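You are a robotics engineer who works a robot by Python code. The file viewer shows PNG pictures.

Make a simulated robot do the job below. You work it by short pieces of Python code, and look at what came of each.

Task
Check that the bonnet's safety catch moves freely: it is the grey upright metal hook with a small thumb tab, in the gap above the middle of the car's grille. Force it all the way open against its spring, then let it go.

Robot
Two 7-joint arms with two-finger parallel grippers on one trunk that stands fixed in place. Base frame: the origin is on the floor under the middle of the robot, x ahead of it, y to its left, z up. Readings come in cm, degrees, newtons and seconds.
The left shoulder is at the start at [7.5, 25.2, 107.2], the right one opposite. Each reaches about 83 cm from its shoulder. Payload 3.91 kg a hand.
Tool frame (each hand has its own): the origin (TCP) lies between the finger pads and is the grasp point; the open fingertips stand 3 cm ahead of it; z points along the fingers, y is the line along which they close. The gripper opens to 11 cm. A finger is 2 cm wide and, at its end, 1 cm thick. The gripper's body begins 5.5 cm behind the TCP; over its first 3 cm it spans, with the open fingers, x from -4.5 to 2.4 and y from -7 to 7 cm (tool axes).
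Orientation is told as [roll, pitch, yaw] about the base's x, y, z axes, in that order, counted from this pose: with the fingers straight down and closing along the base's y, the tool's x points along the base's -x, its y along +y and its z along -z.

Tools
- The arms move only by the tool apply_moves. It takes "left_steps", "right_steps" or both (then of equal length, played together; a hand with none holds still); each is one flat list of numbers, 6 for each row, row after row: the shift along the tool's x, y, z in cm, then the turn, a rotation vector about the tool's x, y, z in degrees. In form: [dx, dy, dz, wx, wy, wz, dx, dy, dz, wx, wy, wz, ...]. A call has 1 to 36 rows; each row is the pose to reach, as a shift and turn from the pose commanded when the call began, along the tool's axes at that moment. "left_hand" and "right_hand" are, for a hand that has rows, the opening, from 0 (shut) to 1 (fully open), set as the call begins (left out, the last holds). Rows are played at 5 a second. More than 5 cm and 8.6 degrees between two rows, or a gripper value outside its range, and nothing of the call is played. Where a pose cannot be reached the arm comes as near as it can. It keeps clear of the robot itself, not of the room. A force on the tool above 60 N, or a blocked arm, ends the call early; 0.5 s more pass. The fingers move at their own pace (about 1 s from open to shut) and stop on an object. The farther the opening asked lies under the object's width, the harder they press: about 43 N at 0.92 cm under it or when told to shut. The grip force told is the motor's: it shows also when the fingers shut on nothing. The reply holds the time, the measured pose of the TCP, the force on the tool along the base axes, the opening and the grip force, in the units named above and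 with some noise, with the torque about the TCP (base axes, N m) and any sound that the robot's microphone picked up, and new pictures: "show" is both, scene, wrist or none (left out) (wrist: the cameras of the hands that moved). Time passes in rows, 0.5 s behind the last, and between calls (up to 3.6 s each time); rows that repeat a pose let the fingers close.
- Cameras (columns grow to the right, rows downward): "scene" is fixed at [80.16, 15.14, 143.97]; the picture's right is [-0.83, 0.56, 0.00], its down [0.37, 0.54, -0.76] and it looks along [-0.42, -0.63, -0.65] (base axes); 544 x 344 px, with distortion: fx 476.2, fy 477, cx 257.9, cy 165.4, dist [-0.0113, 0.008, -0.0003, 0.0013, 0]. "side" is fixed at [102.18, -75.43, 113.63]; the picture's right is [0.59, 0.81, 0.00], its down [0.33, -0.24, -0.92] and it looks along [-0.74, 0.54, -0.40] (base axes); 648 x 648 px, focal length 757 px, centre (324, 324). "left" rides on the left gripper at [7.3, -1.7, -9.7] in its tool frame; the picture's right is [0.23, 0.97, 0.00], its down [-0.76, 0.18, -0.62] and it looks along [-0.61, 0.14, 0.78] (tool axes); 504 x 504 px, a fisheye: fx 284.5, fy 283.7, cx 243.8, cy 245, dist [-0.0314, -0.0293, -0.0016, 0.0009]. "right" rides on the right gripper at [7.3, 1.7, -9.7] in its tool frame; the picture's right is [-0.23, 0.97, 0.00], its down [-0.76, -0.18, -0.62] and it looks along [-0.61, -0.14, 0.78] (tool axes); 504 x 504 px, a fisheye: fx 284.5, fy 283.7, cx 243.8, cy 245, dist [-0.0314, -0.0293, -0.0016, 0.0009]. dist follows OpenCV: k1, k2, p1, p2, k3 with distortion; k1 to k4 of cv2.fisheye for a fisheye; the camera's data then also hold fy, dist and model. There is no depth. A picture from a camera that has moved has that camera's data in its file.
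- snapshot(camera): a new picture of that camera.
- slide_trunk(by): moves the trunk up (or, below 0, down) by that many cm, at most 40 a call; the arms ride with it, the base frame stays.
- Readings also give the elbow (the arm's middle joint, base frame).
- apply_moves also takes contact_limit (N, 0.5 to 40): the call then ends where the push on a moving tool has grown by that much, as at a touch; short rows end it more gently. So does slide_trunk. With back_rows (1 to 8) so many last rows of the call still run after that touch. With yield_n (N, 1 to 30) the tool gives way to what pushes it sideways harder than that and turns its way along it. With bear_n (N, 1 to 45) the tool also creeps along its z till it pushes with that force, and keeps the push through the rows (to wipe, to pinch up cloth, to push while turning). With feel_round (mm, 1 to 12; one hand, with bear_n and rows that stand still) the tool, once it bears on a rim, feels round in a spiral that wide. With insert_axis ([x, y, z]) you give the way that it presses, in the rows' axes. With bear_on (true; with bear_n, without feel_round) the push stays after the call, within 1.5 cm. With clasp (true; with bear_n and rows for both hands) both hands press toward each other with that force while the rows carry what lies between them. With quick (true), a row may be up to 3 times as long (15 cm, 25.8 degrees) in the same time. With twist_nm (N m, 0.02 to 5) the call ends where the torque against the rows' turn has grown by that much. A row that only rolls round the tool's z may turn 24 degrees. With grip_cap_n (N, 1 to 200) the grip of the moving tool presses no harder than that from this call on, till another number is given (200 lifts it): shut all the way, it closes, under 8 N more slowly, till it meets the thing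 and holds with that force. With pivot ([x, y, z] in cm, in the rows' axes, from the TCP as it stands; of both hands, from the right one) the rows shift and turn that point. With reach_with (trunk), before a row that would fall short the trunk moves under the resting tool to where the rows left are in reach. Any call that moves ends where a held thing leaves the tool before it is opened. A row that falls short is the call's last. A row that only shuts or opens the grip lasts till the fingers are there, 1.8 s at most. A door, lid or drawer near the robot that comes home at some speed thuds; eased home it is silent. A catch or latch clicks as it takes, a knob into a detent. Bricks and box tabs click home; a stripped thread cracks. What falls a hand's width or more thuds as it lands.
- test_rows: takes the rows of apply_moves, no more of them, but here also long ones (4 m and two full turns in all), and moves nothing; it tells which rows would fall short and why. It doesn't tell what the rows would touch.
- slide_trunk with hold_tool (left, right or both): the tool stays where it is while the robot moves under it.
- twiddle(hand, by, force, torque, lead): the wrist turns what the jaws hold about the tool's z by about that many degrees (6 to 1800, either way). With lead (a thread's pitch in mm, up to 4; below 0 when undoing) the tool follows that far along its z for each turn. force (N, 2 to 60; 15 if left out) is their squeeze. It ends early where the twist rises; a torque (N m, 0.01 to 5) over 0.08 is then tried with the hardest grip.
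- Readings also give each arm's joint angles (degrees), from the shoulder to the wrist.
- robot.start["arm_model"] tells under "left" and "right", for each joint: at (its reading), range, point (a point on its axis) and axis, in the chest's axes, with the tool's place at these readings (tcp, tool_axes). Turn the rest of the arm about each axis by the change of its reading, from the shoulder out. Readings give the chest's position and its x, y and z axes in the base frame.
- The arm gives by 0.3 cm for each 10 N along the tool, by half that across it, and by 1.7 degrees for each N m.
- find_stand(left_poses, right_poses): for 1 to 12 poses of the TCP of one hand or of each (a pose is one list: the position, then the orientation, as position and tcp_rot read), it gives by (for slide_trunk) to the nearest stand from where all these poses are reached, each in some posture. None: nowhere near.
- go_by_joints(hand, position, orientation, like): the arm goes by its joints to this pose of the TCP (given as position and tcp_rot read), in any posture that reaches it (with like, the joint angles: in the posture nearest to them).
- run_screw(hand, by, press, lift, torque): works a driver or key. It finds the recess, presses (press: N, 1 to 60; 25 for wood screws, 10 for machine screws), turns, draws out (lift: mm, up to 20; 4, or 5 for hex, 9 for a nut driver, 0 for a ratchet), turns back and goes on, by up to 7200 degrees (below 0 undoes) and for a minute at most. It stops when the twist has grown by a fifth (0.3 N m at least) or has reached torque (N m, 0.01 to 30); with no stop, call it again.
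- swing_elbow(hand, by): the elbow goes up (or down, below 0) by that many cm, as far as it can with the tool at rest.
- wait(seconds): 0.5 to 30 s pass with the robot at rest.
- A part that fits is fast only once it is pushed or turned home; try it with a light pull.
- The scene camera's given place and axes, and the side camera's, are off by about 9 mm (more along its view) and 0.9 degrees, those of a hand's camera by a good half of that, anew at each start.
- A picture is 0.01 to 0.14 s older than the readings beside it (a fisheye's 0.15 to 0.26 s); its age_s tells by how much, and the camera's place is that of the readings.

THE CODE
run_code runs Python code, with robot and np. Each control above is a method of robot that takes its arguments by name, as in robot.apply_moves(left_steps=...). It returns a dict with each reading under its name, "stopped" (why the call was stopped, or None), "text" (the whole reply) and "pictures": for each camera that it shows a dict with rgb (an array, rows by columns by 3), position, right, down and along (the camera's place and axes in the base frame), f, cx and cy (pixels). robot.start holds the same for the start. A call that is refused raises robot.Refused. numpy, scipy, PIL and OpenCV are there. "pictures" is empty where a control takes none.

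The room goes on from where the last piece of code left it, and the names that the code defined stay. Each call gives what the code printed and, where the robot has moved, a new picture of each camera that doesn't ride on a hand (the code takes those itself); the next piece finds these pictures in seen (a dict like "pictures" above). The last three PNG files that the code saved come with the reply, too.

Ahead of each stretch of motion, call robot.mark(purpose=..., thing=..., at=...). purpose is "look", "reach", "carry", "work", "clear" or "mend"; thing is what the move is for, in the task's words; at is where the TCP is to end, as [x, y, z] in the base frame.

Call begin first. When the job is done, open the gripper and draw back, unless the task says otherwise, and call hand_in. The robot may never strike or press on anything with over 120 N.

Request:
begin()

```text
The code runs in /workdir/runs/start0.
t: 0.0
left_position: [42.56, -6.91, 106.64]
left_tcp_rot: [0.0, 0.0, 0.1]
left_ft_force: [-0.6, 1.1, -0.3]
left_ft_torque: [-0.05, 0.02, -0.02]
left_width: 11.02
left_gripper_force: 0.0
left_joint angles: [128.2, -2.9, -64.8, 85.7, 95.2, -115.2, 91.3]
left_elbow: [40.37, 20.67, 112.12]
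right_position: [32.39, -46.64, 102.09]
right_tcp_rot: [0.0, 0.0, 0.0]
right_ft_force: [-0.9, -0.3, 0.2]
right_ft_torque: [0.0, -0.01, -0.01]
right_width: 10.98
right_gripper_force: 0.0
right_joint angles: [54.1, 128.4, -21.0, 123.8, 123.2, -76.3, 15.0]
right_elbow: [2.53, -51.63, 126.67]
trunk travel left (down, up): [-33.6, 17.8]
chest position: [5.77, -0.03, 108.35]
chest axes: [[0.8515, 0.0, -0.5243], [0.0, 1.0, 0.0], [0.5243, 0.0, 0.8515]]
at 0 s; pictures: scene, side
```

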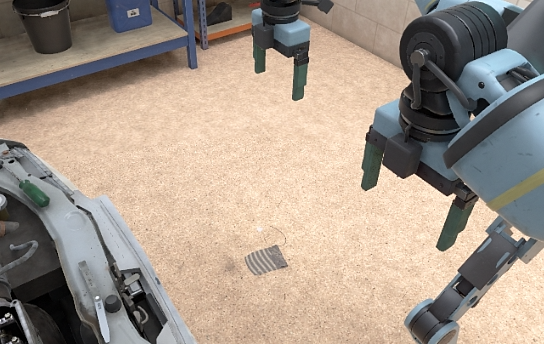

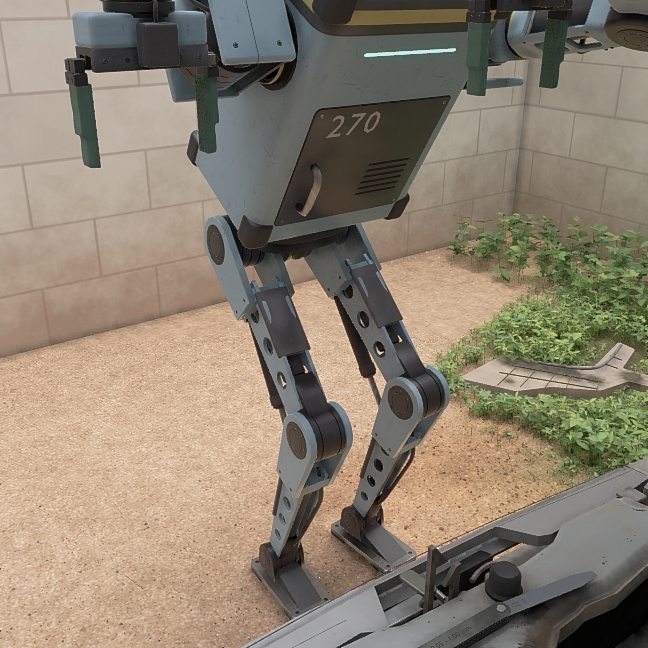

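```python
from PIL import Image
import cv2, json
S=robot.start
print(S.keys())
for k,p in S['pictures'].items():
    print(k,{a:b for a,b in p.items() if a!='rgb'})
def crop(p,box,s,name):
    im=Image.fromarray(p['rgb']).crop(box); im=im.resize((im.width*s,im.height*s),Image.BICUBIC); im.save(name)
crop(S['pictures']['scene'],(60,224,220,344),6,'a.png')
crop(S['pictures']['side'],(380,510,560,648),6,'b.png')
L=robot.snapshot(camera='left');R=robot.snapshot(camera='right')
print(L.keys())
pl=L['pictures']['left'];pr=R['pictures']['right']
print({a:b for a,b in pl.items() if a!='rgb'})
print({a:b for a,b in pr.items() if a!='rgb'})
Image.fromarray(np.hstack([pl['rgb'],pr['rgb']])).resize((2016,1008),Image.BICUBIC).save('c.png')
print(S['arm_model'])
```

```text
dict_keys(['stopped', 'text', 't', 'left_position', 'left_tcp_rot', 'left_ft_force', 'left_ft_torque', 'left_width', 'left_gripper_force', 'left_joint angles', 'left_elbow', 'right_position', 'right_tcp_rot', 'right_ft_force', 'right_ft_torque', 'right_width', 'right_gripper_force', 'right_joint angles', 'right_elbow', 'trunk travel left (down, up)', 'chest position', 'chest axes', 'pictures', 'arm_model'])
scene {'position': array([ 80.16,  15.14, 143.97]), 'right': array([-0.8285,  0.5599,  0.    ]), 'down': array([ 0.3664,  0.5422, -0.7561]), 'along': array([-0.4234, -0.6265, -0.6544]), 'f': 476.2, 'cx': 257.9, 'cy': 165.4, 'fy': 477.0, 'dist': array([-0.0113,  0.008 , -0.0003,  0.0013,  0.    ]), 'model': 'radial', 'age_s': 0.04}
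right {'position': array([ 25.2 , -44.93, 111.59]), 'right': array([2.283e-01, 9.736e-01, 5.000e-04]), 'down': array([ 0.7614, -0.1789,  0.623 ]), 'along': array([ 0.6067, -0.1419, -0.7821]), 'f': 284.5, 'cx': 243.8, 'cy': 245.0, 'fy': 283.7, 'dist': array([-0.0314, -0.0293, -0.0016,  0.0009]), 'model': 'fisheye', 'age_s': 0.204}
left {'position': array([ 35.36,  -8.59, 116.38]), 'right': array([-2.280e-01,  9.736e-01,  7.000e-04]), 'down': array([0.762 , 0.1779, 0.6226]), 'along': array([ 0.6061,  0.1425, -0.7825]), 'f': 284.5, 'cx': 243.8, 'cy': 245.0, 'fy': 283.7, 'dist': array([-0.0314, -0.0293, -0.0016,  0.0009]), 'model': 'fisheye', 'age_s': 0.225}
side {'position': array([102.18, -75.43, 113.63]), 'right': array([0.5867, 0.8098, 0.    ]), 'down': array([ 0.325 , -0.2355, -0.9159]), 'along': array([-0.7417,  0.5374, -0.4013]), 'f': 757.1, 'cx': 324.0, 'cy': 324.0, 'age_s': 0.044}
dict_keys(['stopped', 'text', 'taken', 'pictures'])
{'position': array([ 35.36,  -8.59, 116.38]), 'right': array([-2.280e-01,  9.736e-01,  7.000e-04]), 'down': array([0.762 , 0.1779, 0.6226]), 'along': array([ 0.6061,  0.1425, -0.7825]), 'f': 284.5, 'cx': 243.8, 'cy': 245.0, 'fy': 283.7, 'dist': array([-0.0314, -0.0293, -0.0016,  0.0009]), 'model': 'fisheye', 'age_s': 0.225}
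{'position': array([ 25.2 , -44.93, 111.59]), 'right': array([2.283e-01, 9.736e-01, 5.000e-04]), 'down': array([ 0.7614, -0.1789,  0.623 ]), 'along': array([ 0.6067, -0.1419, -0.7821]), 'f': 284.5, 'cx': 243.8, 'cy': 245.0, 'fy': 283.7, 'dist': array([-0.0314, -0.0293, -0.0016,  0.0009]), 'model': 'fisheye', 'age_s': 0.204}
{'left': {'at': [128.19, -2.9, -64.79, 85.69, 95.24, -115.17, 91.28], 'range': [[-66.0, 170.0], [-23.0, 147.0], [-147.0, 147.0], [2.0, 144.0], [-164.0, 164.0], [-115.0, 115.0], [-172.0, 172.0]], 'point': [[2.0, 18.2, 0.0], [2.0, 25.2, 0.0], [9.84, 24.7, 6.16], [27.23, 20.81, 21.47], [27.29, 11.96, 26.71], [22.28, -6.94, 34.06], [25.17, -6.94, 29.38]], 'axis': [[0.0, -1.0, 0.0], [-0.6182, 0.0, 0.786], [-0.785, 0.0506, -0.6175], [0.5424, -0.4254, -0.7244], [0.2395, 0.9048, -0.352], [-0.8514, 0.0215, -0.5241], [-0.5242, 0.0001, 0.8516]], 'slides': [False, False, False, False, False, False, False], 'tcp': [32.24, -6.94, 17.88], 'tool_axes': [[-0.8516, -0.0009, -0.5242], [-0.0007, 1.0, -0.0005], [0.5242, -0.0001, -0.8516]]}, 'right': {'at': [54.14, 128.37, -20.96, 123.75, 123.17, -76.3, 14.96], 'range': [[-66.0, 170.0], [-23.0, 147.0], [-147.0, 147.0], [2.0, 144.0], [-164.0, 164.0], [-115.0, 115.0], [-172.0, 172.0]], 'point': [[2.0, -18.2, 0.0], [2.0, -25.2, 0.0], [-3.02, -33.03, 3.63], [-12.42, -51.96, 13.88], [-3.31, -51.82, 18.63], [15.98, -46.57, 24.7], [18.87, -46.57, 20.02]], 'axis': [[0.0, -1.0, 0.0], [-0.5858, 0.0, -0.8104], [-0.5031, -0.784, 0.3636], [-0.3838, 0.5796, 0.7189], [0.9234, 0.251, 0.2906], [0.22, -0.9661, 0.1353], [0.5244, 0.0001, -0.8515]], 'slides': [False, False, False, False, False, False, False], 'tcp': [25.95, -46.57, 8.52], 'tool_axes': [[-0.8515, -0.0002, -0.5244], [-0.0002, 1.0, 0.0], [0.5244, 0.0001, -0.8515]]}}
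at 0 s; pictures: a.png, b.png
```

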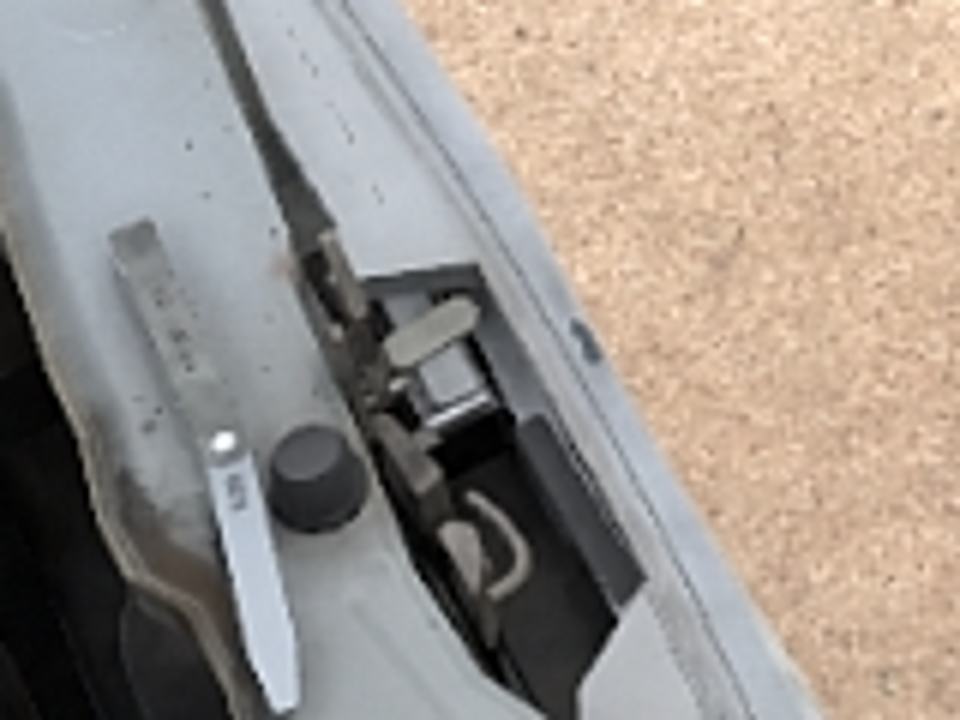

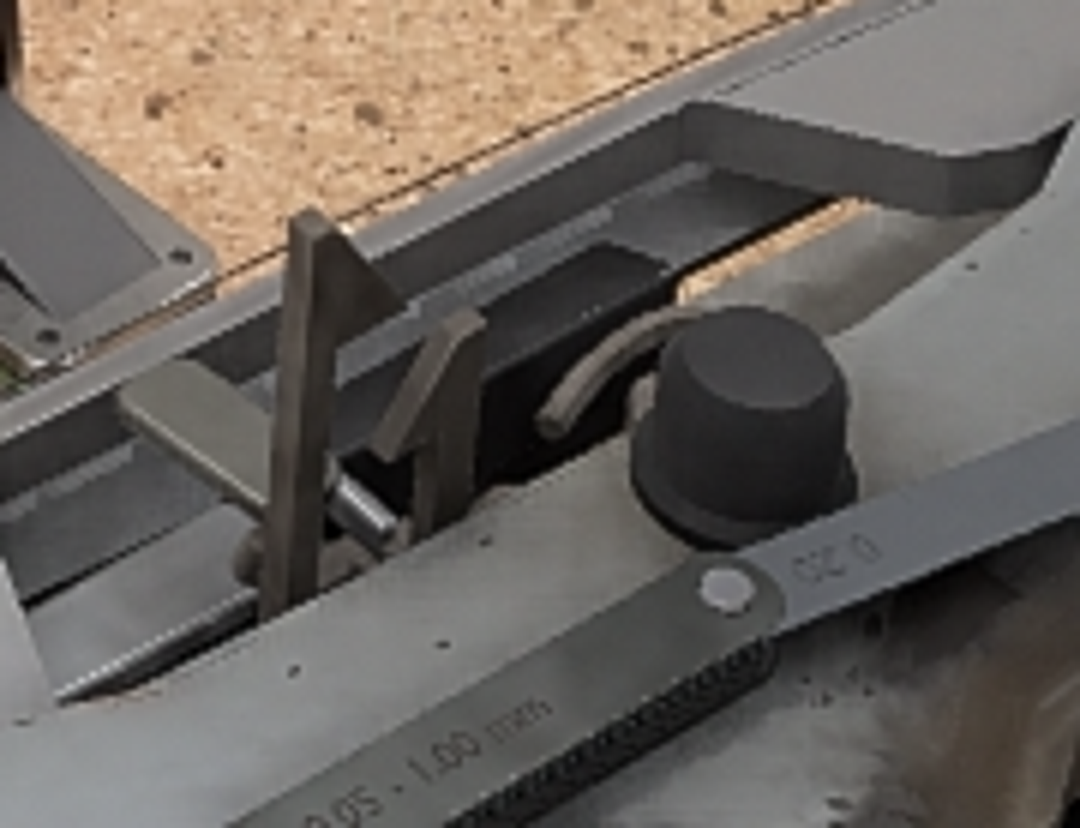

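View /workdir/runs/start0/c.png

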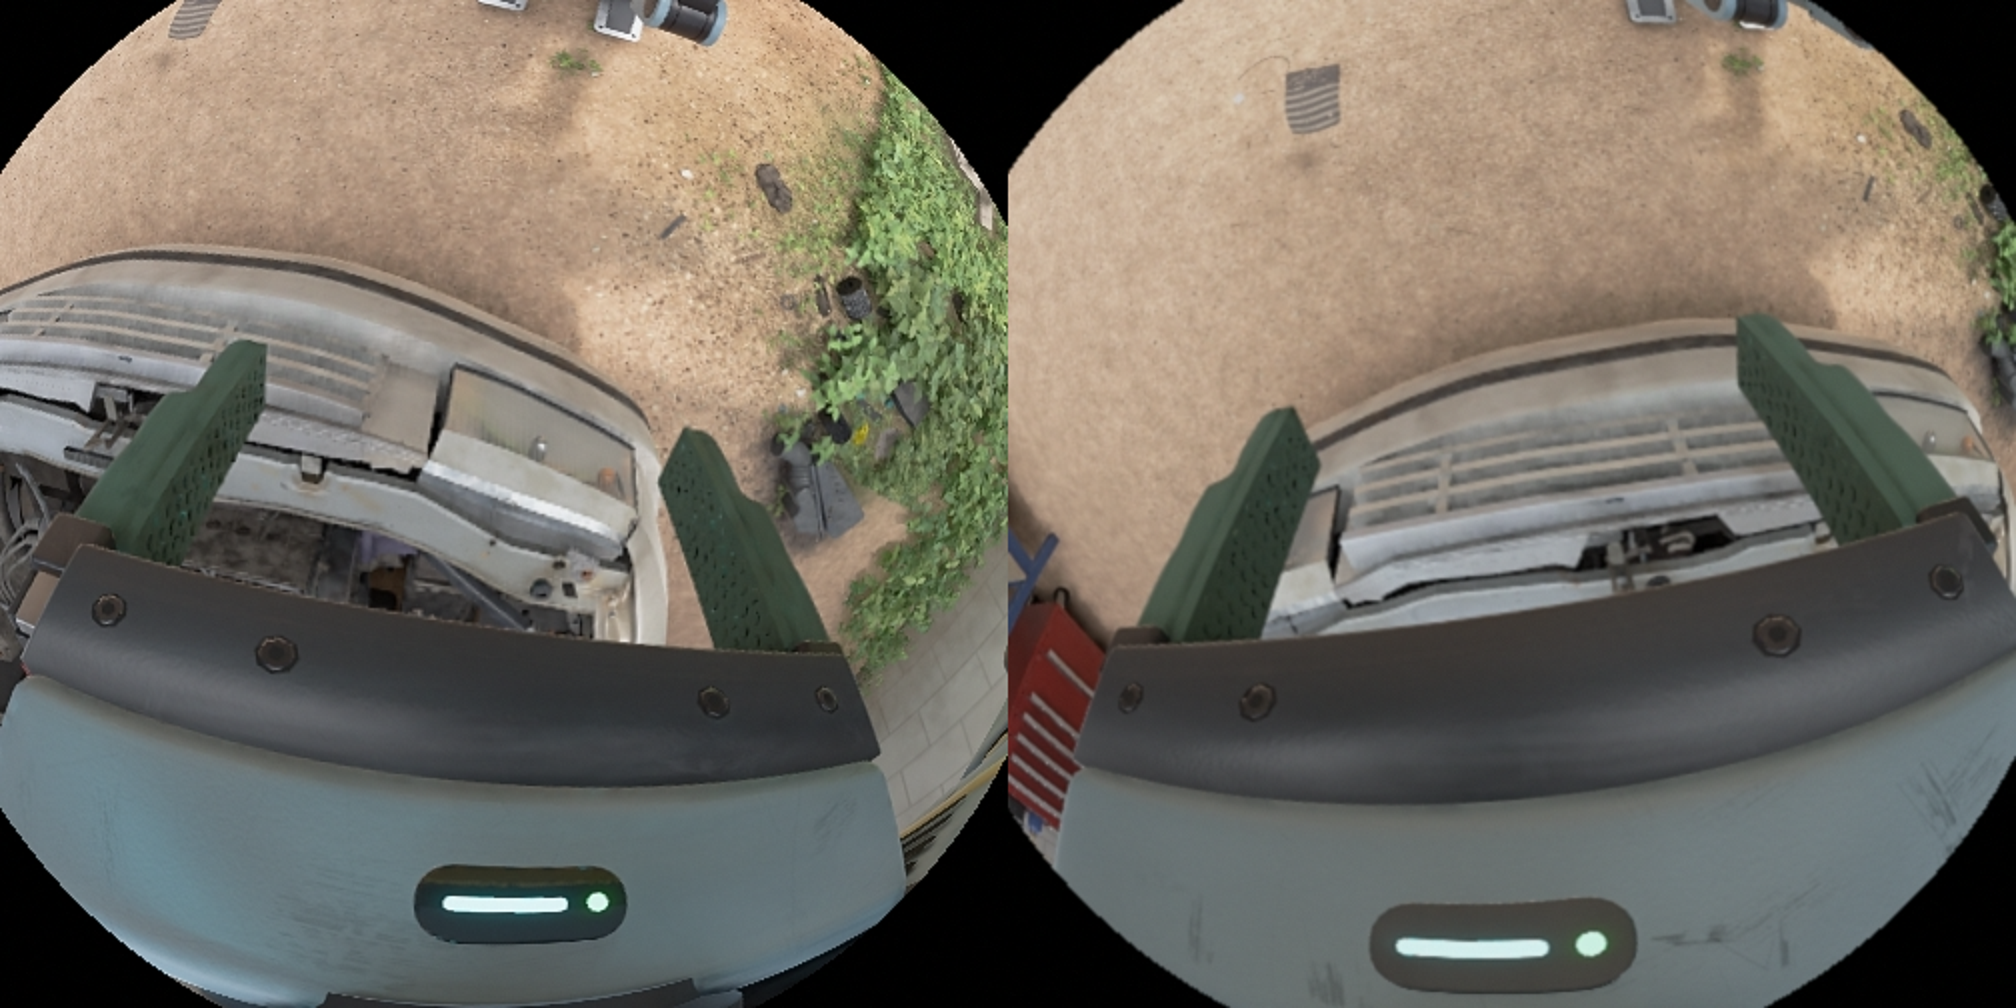

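```python
def avg(cam,n=6):
    ps=[robot.snapshot(camera=cam)['pictures'][cam] for _ in range(n)]
    p=dict(ps[-1]); p['rgb']=np.mean([q['rgb'].astype(float) for q in ps],0).round().astype(np.uint8); return p
def Kof(p): return np.array([[p['f'],0,p['cx']],[0,p.get('fy',p['f']),p['cy']],[0,0,1.]])
def ray(p,uv):
    pt=np.array([[uv]],float)
    if p.get('model')=='fisheye': xy=cv2.fisheye.undistortPoints(pt,Kof(p),np.array(p['dist']))[0,0]
    else: xy=cv2.undistortPoints(pt,Kof(p),np.array(p.get('dist',np.zeros(5))))[0,0]
    d=xy[0]*p['right']+xy[1]*p['down']+p['along']; return np.array(p['position']),d/np.linalg.norm(d)
def proj(p,X):
    X=np.atleast_2d(X).astype(float); Rm=np.array([p['right'],p['down'],p['along']]); c=(X-p['position'])@Rm.T
    if p.get('model')=='fisheye': uv=cv2.fisheye.projectPoints(c[None],np.zeros(3),np.zeros(3),Kof(p),np.array(p['dist']))[0]
    else: uv=cv2.projectPoints(c,np.zeros(3),np.zeros(3),Kof(p),np.array(p.get('dist',np.zeros(5))))[0]
    return uv.reshape(-1,2)
def tri(obs):
    A=np.zeros((3,3));b=np.zeros(3);rs=[ray(p,uv) for p,uv in obs]
    for o,d in rs:
        M=np.eye(3)-np.outer(d,d);A+=M;b+=M@o
    X=np.linalg.solve(A,b); return X.round(2),[round(float(np.linalg.norm(np.cross(X-o,d))),2) for o,d in rs]
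from PIL import ImageDraw
def crop(p,box,s,name=None,grid=10,gamma=1.0):
    a=(255*(p['rgb']/255.)**gamma).astype(np.uint8)
    im=Image.fromarray(a).crop(box); im=im.resize((im.width*s,im.height*s),Image.LANCZOS)
    if grid:
        d=ImageDraw.Draw(im)
        for u in range((box[0]//grid+1)*grid,box[2],grid):
            x=(u-box[0]+.5)*s; d.line([x,0,x,8],fill='yellow'); d.text((x+2,8),str(u),fill='yellow')
        for v in range((box[1]//grid+1)*grid,box[3],grid):
            y=(v-box[1]+.5)*s; d.line([0,y,8,y],fill='yellow'); d.text((10,y-5),str(v),fill='yellow')
    if name: im.save(name)
    return im
P0={c:avg(c) for c in ['scene','side','left','right']}
crop(P0['left'],(20,170,110,250),11,'a.png',gamma=.8)
crop(P0['right'],(275,235,375,310),11,'b.png',gamma=.8)
crop(P0['side'],(385,530,495,630),10,'c.png',gamma=.7)
sc,sd=P0['scene'],P0['side']
print('tip',tri([(sc,(60+328/6-.5,224+236/6-.5)),(sd,(380+308/6-.5,510+216/6-.5))]))
print('tab end',tri([(sc,(60+474/6-.5,224+308/6-.5)),(sd,(380+145/6-.5,510+372/6-.5))]))
print('bump',tri([(sc,(60+310/6-.5,224+458/6-.5)),(sd,(380+755/6-.5,510+358/6-.5))]))
print('rivet',tri([(sc,(60+224/6-.5,224+440/6-.5)),(sd,(380+728/6-.5,510+588/6-.5))]))
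```

```text
tip (array([ 71.37, -42.76,  76.12]), [0.67, 0.67])
tab end (array([ 67.97, -42.08,  70.83]), [0.7, 0.7])
bump (array([ 74.39, -37.72,  73.48]), [0.66, 0.66])
rivet (array([ 76.24, -40.25,  72.67]), [0.59, 0.59])
at 0 s; pictures: a.png, b.png, c.png
```

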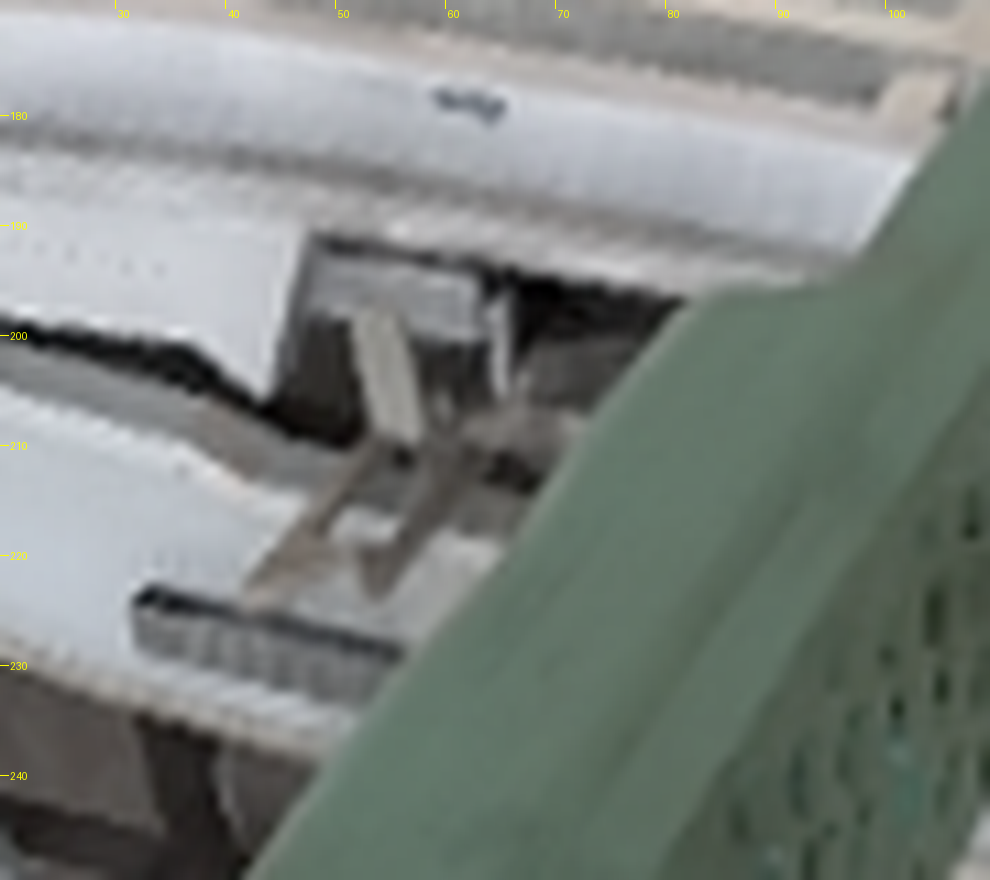

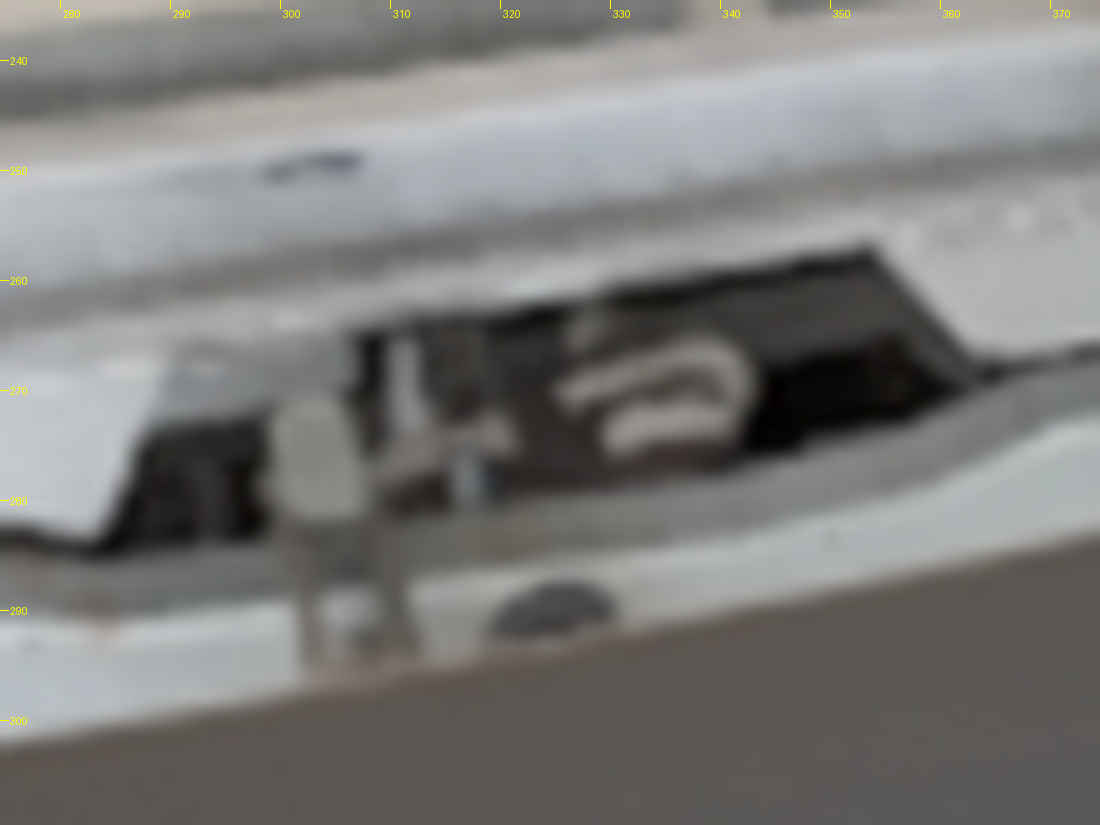

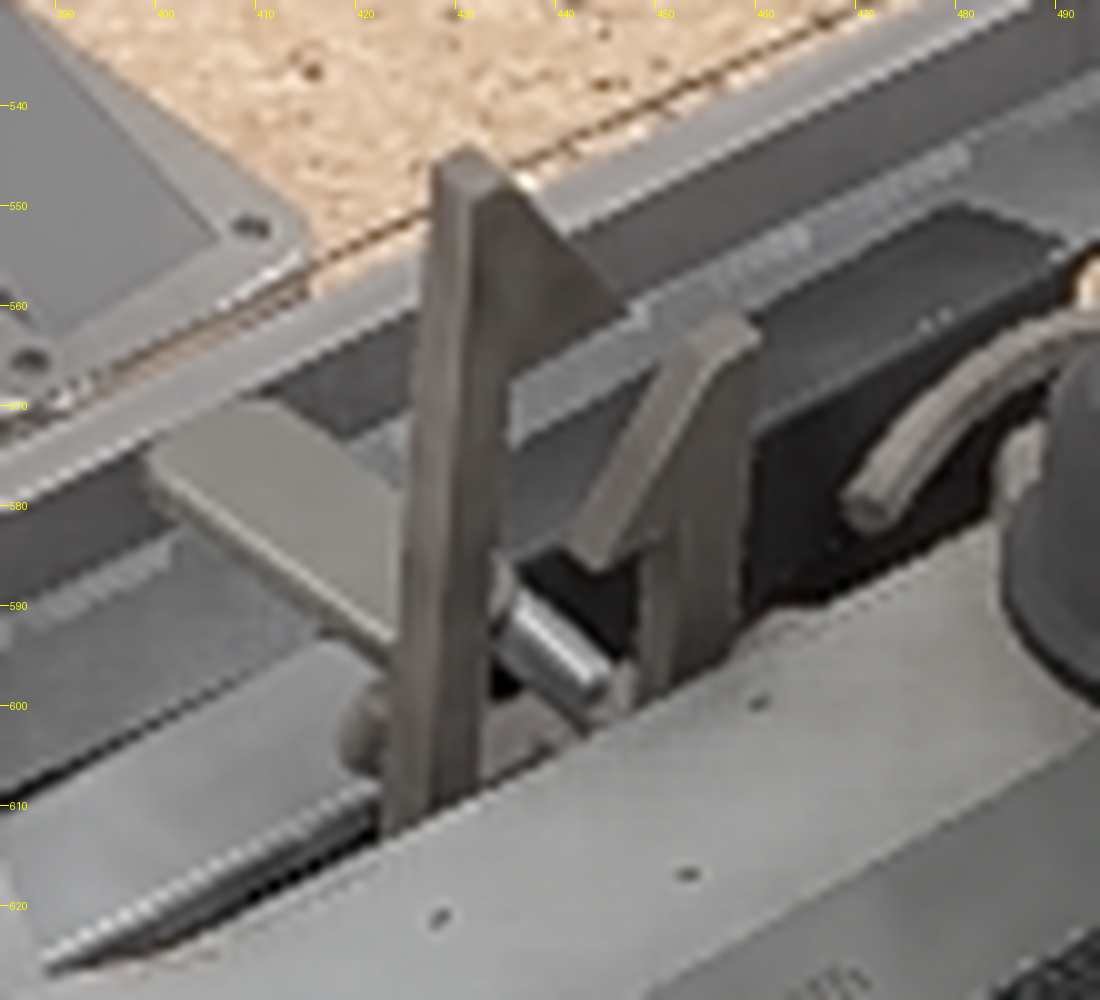

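```python
l,r=P0['left'],P0['right']
def s6(x,y): return (60+x/6-.5,224+y/6-.5)
F={
'tip':[(sc,s6(328,236)),(sd,(431,546)),(l,(42.3,224))],
'tabend':[(sc,s6(474,308)),(sd,(403,571.5)),(l,(53.7,197.8)),(r,(302.5,270.3))],
'tip2':[(sc,s6(385,422)),(sd,(457,562.5)),(l,(53.8,223.5))],
'mark':[(sc,s6(586,340)),(l,(62.2,178.8)),(r,(303,249.5))],
'cornerL':[(sc,s6(648,578)),(sd,(380+686/6-.5,510+102/6-.5)),(r,(354,256.5))],
'cornerR':[(sc,s6(478,264)),(l,(47.7,190.5)),(r,(290,266))],
'wire':[(sc,s6(468,495)),(sd,(471.5,580)),(r,(325.5,270.5))],
}
for k,o in F.items():
    print(k,tri(o))
    oo=[x for x in o if x[0] is l or x[0] is r]
    if len(oo)==2: print('   hands',tri(oo))
crop(sc,(95,250,175,340),11,'a.png',gamma=.6)
```

```text
tip (array([ 71.14, -43.28,  76.08]), [1.06, 0.48, 0.9])
tabend (array([ 67.41, -42.51,  70.43]), [1.18, 0.61, 1.03, 0.85])
   hands (array([ 66.06, -42.49,  71.49]), [0.62, 0.62])
tip2 (array([ 71.7 , -40.25,  73.32]), [2.45, 0.69, 2.01])
mark (array([ 64.73, -42.11,  66.52]), [0.7, 1.1, 0.88])
   hands (array([ 63.01, -41.63,  68.56]), [0.48, 0.48])
cornerL (array([ 67.08, -30.92,  69.31]), [0.92, 0.61, 0.61])
cornerR (array([ 66.84, -45.35,  68.61]), [0.68, 1.16, 0.85])
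   hands (array([ 65.11, -44.81,  70.54]), [0.58, 0.58])
wire (array([ 70.26, -37.03,  68.63]), [0.89, 0.69, 0.58])
at 0 s; pictures: a.png
```

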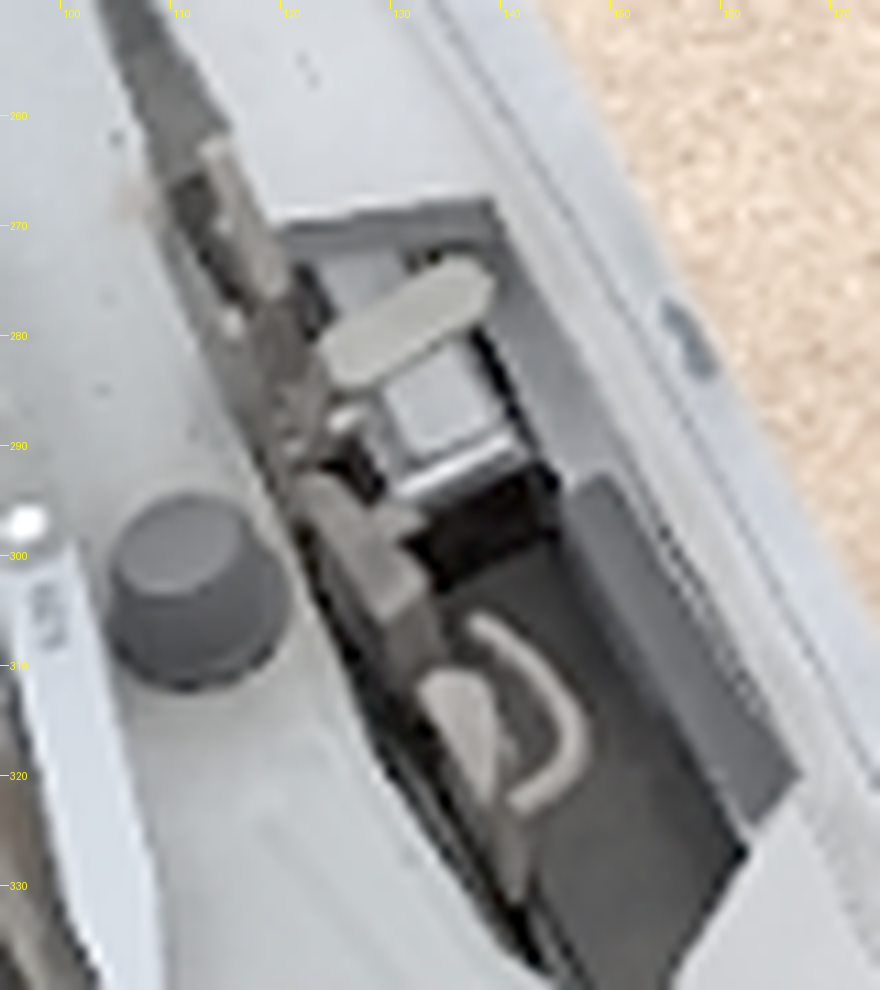

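```python
from scipy.spatial.transform import Rotation as Rot
R0=np.diag([-1.,1,-1])
def Rof(rpy): return Rot.from_euler('xyz',rpy,degrees=True).as_matrix()@R0
print(Rof([0,-25,0]))
def rows_to(p0,Ra,wps):
    out=[]
    for p,Rb in wps:
        out+=list(Ra.T@(np.array(p)-p0))+list(Rot.from_matrix(Ra.T@Rb).as_rotvec(degrees=True))
    return [float(x) for x in out]
def line(p0,Ra,p1,Rb,n,ease=True):
    rv=Rot.from_matrix(Ra.T@Rb).as_rotvec(); w=[]
    for i in range(1,n+1):
        s=i/n
        if ease: s=s*s*(3-2*s)
        w.append((np.array(p0)+(np.array(p1)-p0)*s,Ra@Rot.from_rotvec(rv*s).as_matrix()))
    return w
p0=np.array(S['right_position']);Ra=Rof(S['right_tcp_rot'])
for pitch in (0,-15,-25,-35):
    Rb=Rof([0,pitch,0]); z=Rb[:,2]
    tips=[np.array([71.3,-40,73.5])-9*z,np.array([71.3,-40,73.5]),np.array([71.3,-46,72.5]),np.array([68.5,-40,69.5])]
    t=robot.test_rows(right_steps=rows_to(p0,Ra,[(q-3*z,Rb) for q in tips]))
    print(pitch,t['text'])
```

```text
[[-0.90630779  0.          0.42261826]
 [ 0.          1.          0.        ]
 [-0.42261826  0.         -0.90630779]]
0 right hand would fall short: row 1, 2, 3, 4 (row 1: the arm is stretched; short by 1.4 cm and 0.0 degrees; the last pose is in reach with the trunk moved by -5.0 cm; with reach_with the robot looks for a place from which the rows are in reach)
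-15 every row is in reach
-25 every row is in reach
-35 every row is in reach
at 0 s; pictures: scene, side
```

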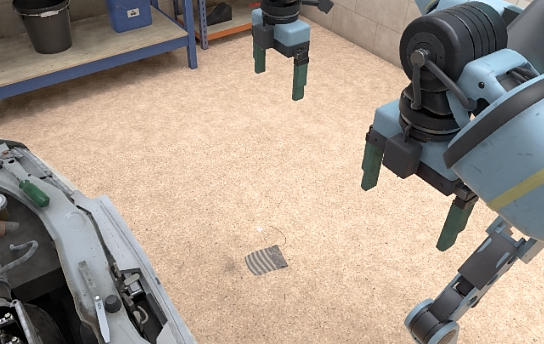

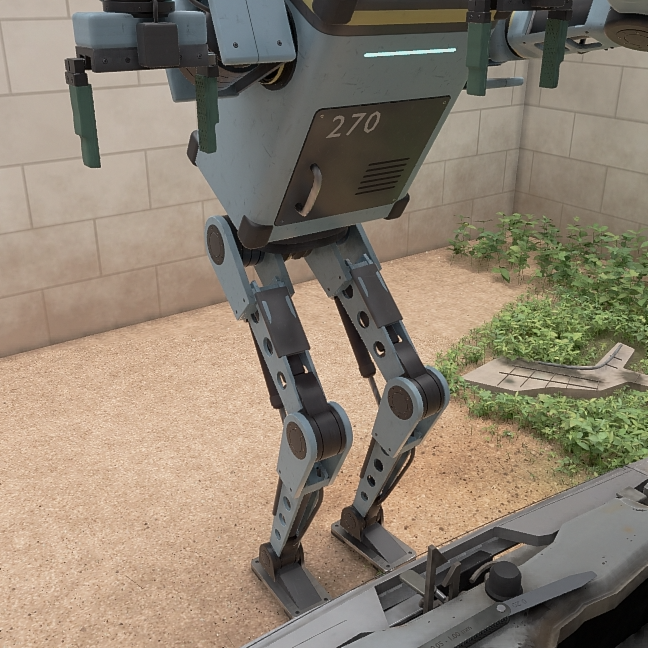

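```python
Rb=Rof([0,-30,0]); z=Rb[:,2]
p1=np.array([71.0,-39.8,73.8])-10*z
rows=rows_to(p0,Ra,line(p0,Ra,p1,Rb,14))
print(robot.test_rows(right_steps=rows)['text'])
robot.mark(purpose='reach',thing="bonnet's safety catch",at=[float(x) for x in p1])
res=robot.apply_moves(right_steps=rows,right_hand=0.0)
print(res['text']); cp,cR=p1,Rb
P1={c:avg(c) for c in ['scene','side','left','right']}
crop(P1['right'],(0,0,504,504),2,'a.png',grid=50)
u,v=proj(P1['right'],[70,-42,71])[0].astype(int)
crop(P1['right'],(u-70,v-65,u+80,v+75),7,'b.png',gamma=.75)
```

```text
every row is in reach
t: 3.3
left_position: [42.55, -6.9, 106.64]
left_tcp_rot: [0.0, 0.0, 0.0]
left_ft_force: [-0.2, -0.2, 0.3]
left_ft_torque: [-0.01, -0.01, 0.02]
left_width: 11.02
left_gripper_force: 0.0
left_joint angles: [128.2, -2.9, -64.8, 85.7, 95.2, -115.2, 91.3]
left_elbow: [40.37, 20.67, 112.12]
right_position: [65.89, -39.72, 82.25]
right_tcp_rot: [-0.1, -30.0, 0.1]
right_ft_force: [0.0, 0.6, -0.6]
right_ft_torque: [-0.02, 0.01, 0.0]
right_width: 0.02
right_gripper_force: 32.9
right_joint angles: [-34.3, 136.0, 33.3, 83.6, 92.6, -29.2, 40.4]
right_elbow: [31.38, -47.27, 115.35]
right joints allow a turn about the tool's z of: [140.0, -210.0]
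trunk travel left (down, up): [-33.6, 17.8]
chest position: [5.76, -0.02, 108.37]
chest axes: [[0.8517, 0.0, -0.5241], [0.0, 1.0, -0.0001], [0.5241, 0.0001, 0.8517]]
at 3 s; pictures: scene, side, a.png, b.png
```

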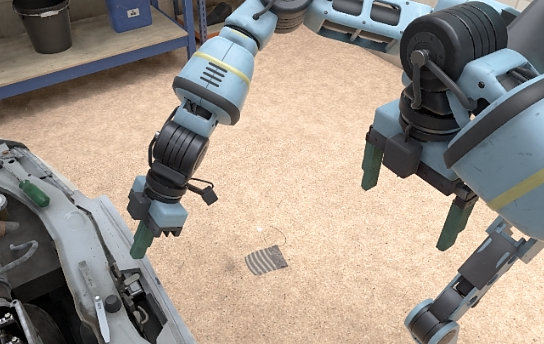

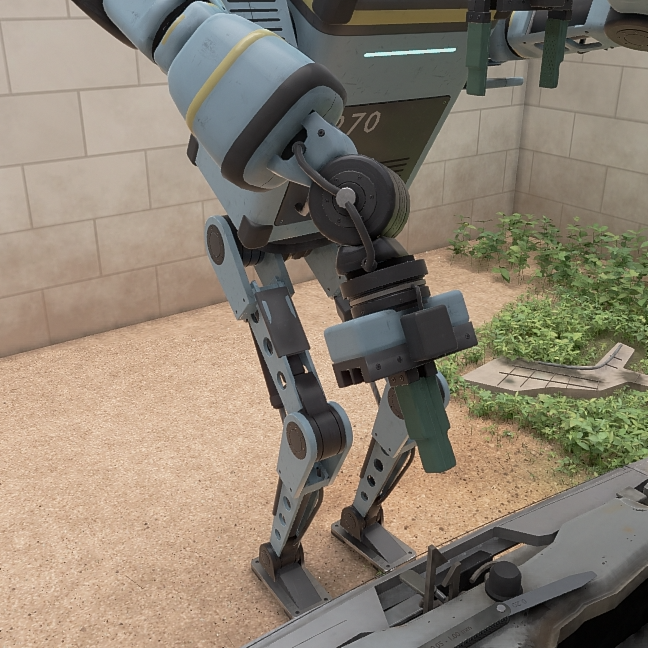

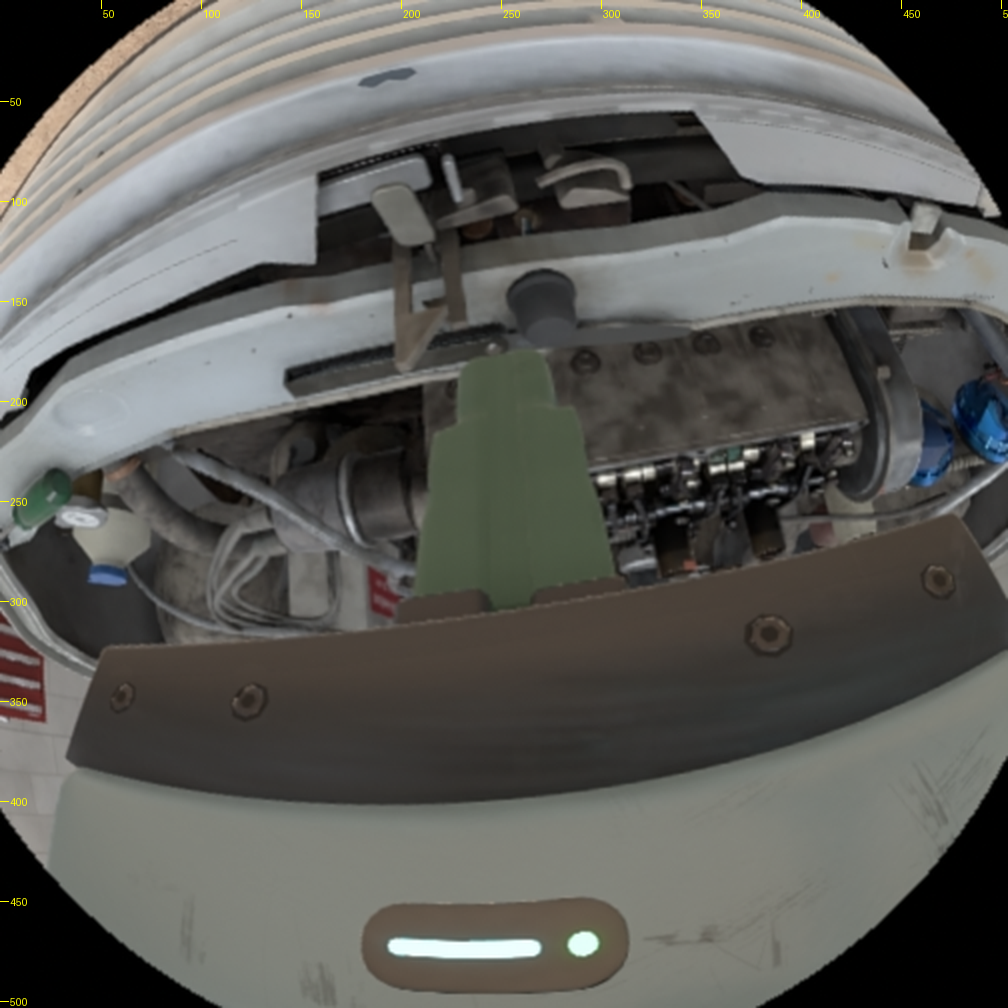

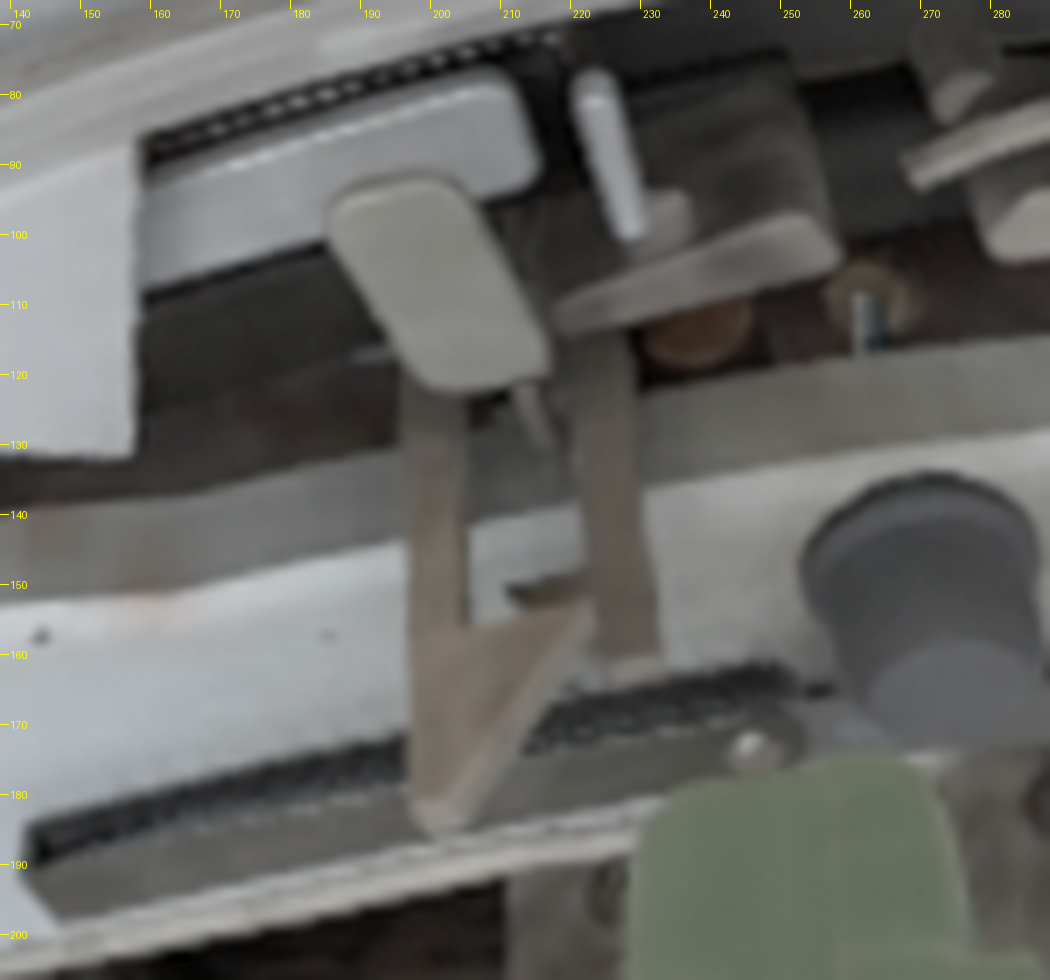

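```python
pm=np.array(res['right_position']);Rm=Rof(res['right_tcp_rot'])
cor=np.array([[sx,sy,3] for sx in(-1,1) for sy in(-1,1)],float)
W=pm+cor@Rm.T
for c in P1: print(c,proj(P1[c],W).round(1).tolist())
def overlay(p,box,s,pts,name=None,gamma=.75):
    im=crop(p,box,s,gamma=gamma); d=ImageDraw.Draw(im)
    for i,(u,v) in enumerate(proj(p,pts)):
        x=(u-box[0]+.5)*s;y=(v-box[1]+.5)*s; d.ellipse([x-3,y-3,x+3,y+3],fill='red'); d.text((x+4,y),str(i),fill='red')
    if name: im.save(name)
    return im
overlay(P1['side'],(395,410,475,490),11,W,'a.png')
overlay(P1['scene'],(100,215,180,300),11,W,'b.png')
overlay(P1['left'],(0,170,100,270),10,W,'c.png')
```

```text
scene [[133.5, 244.6], [138.2, 252.2], [143.8, 243.9], [148.5, 251.5]]
side [[432.5, 475.6], [451.5, 466.7], [416.3, 475.8], [435.1, 467.2]]
left [[42.7, 228.5], [50.1, 230.1], [43.6, 218.3], [51.0, 219.8]]
right [[231.0, 224.7], [267.6, 217.8], [221.1, 192.9], [260.2, 184.8]]
at 3 s; pictures: a.png, b.png, c.png
```

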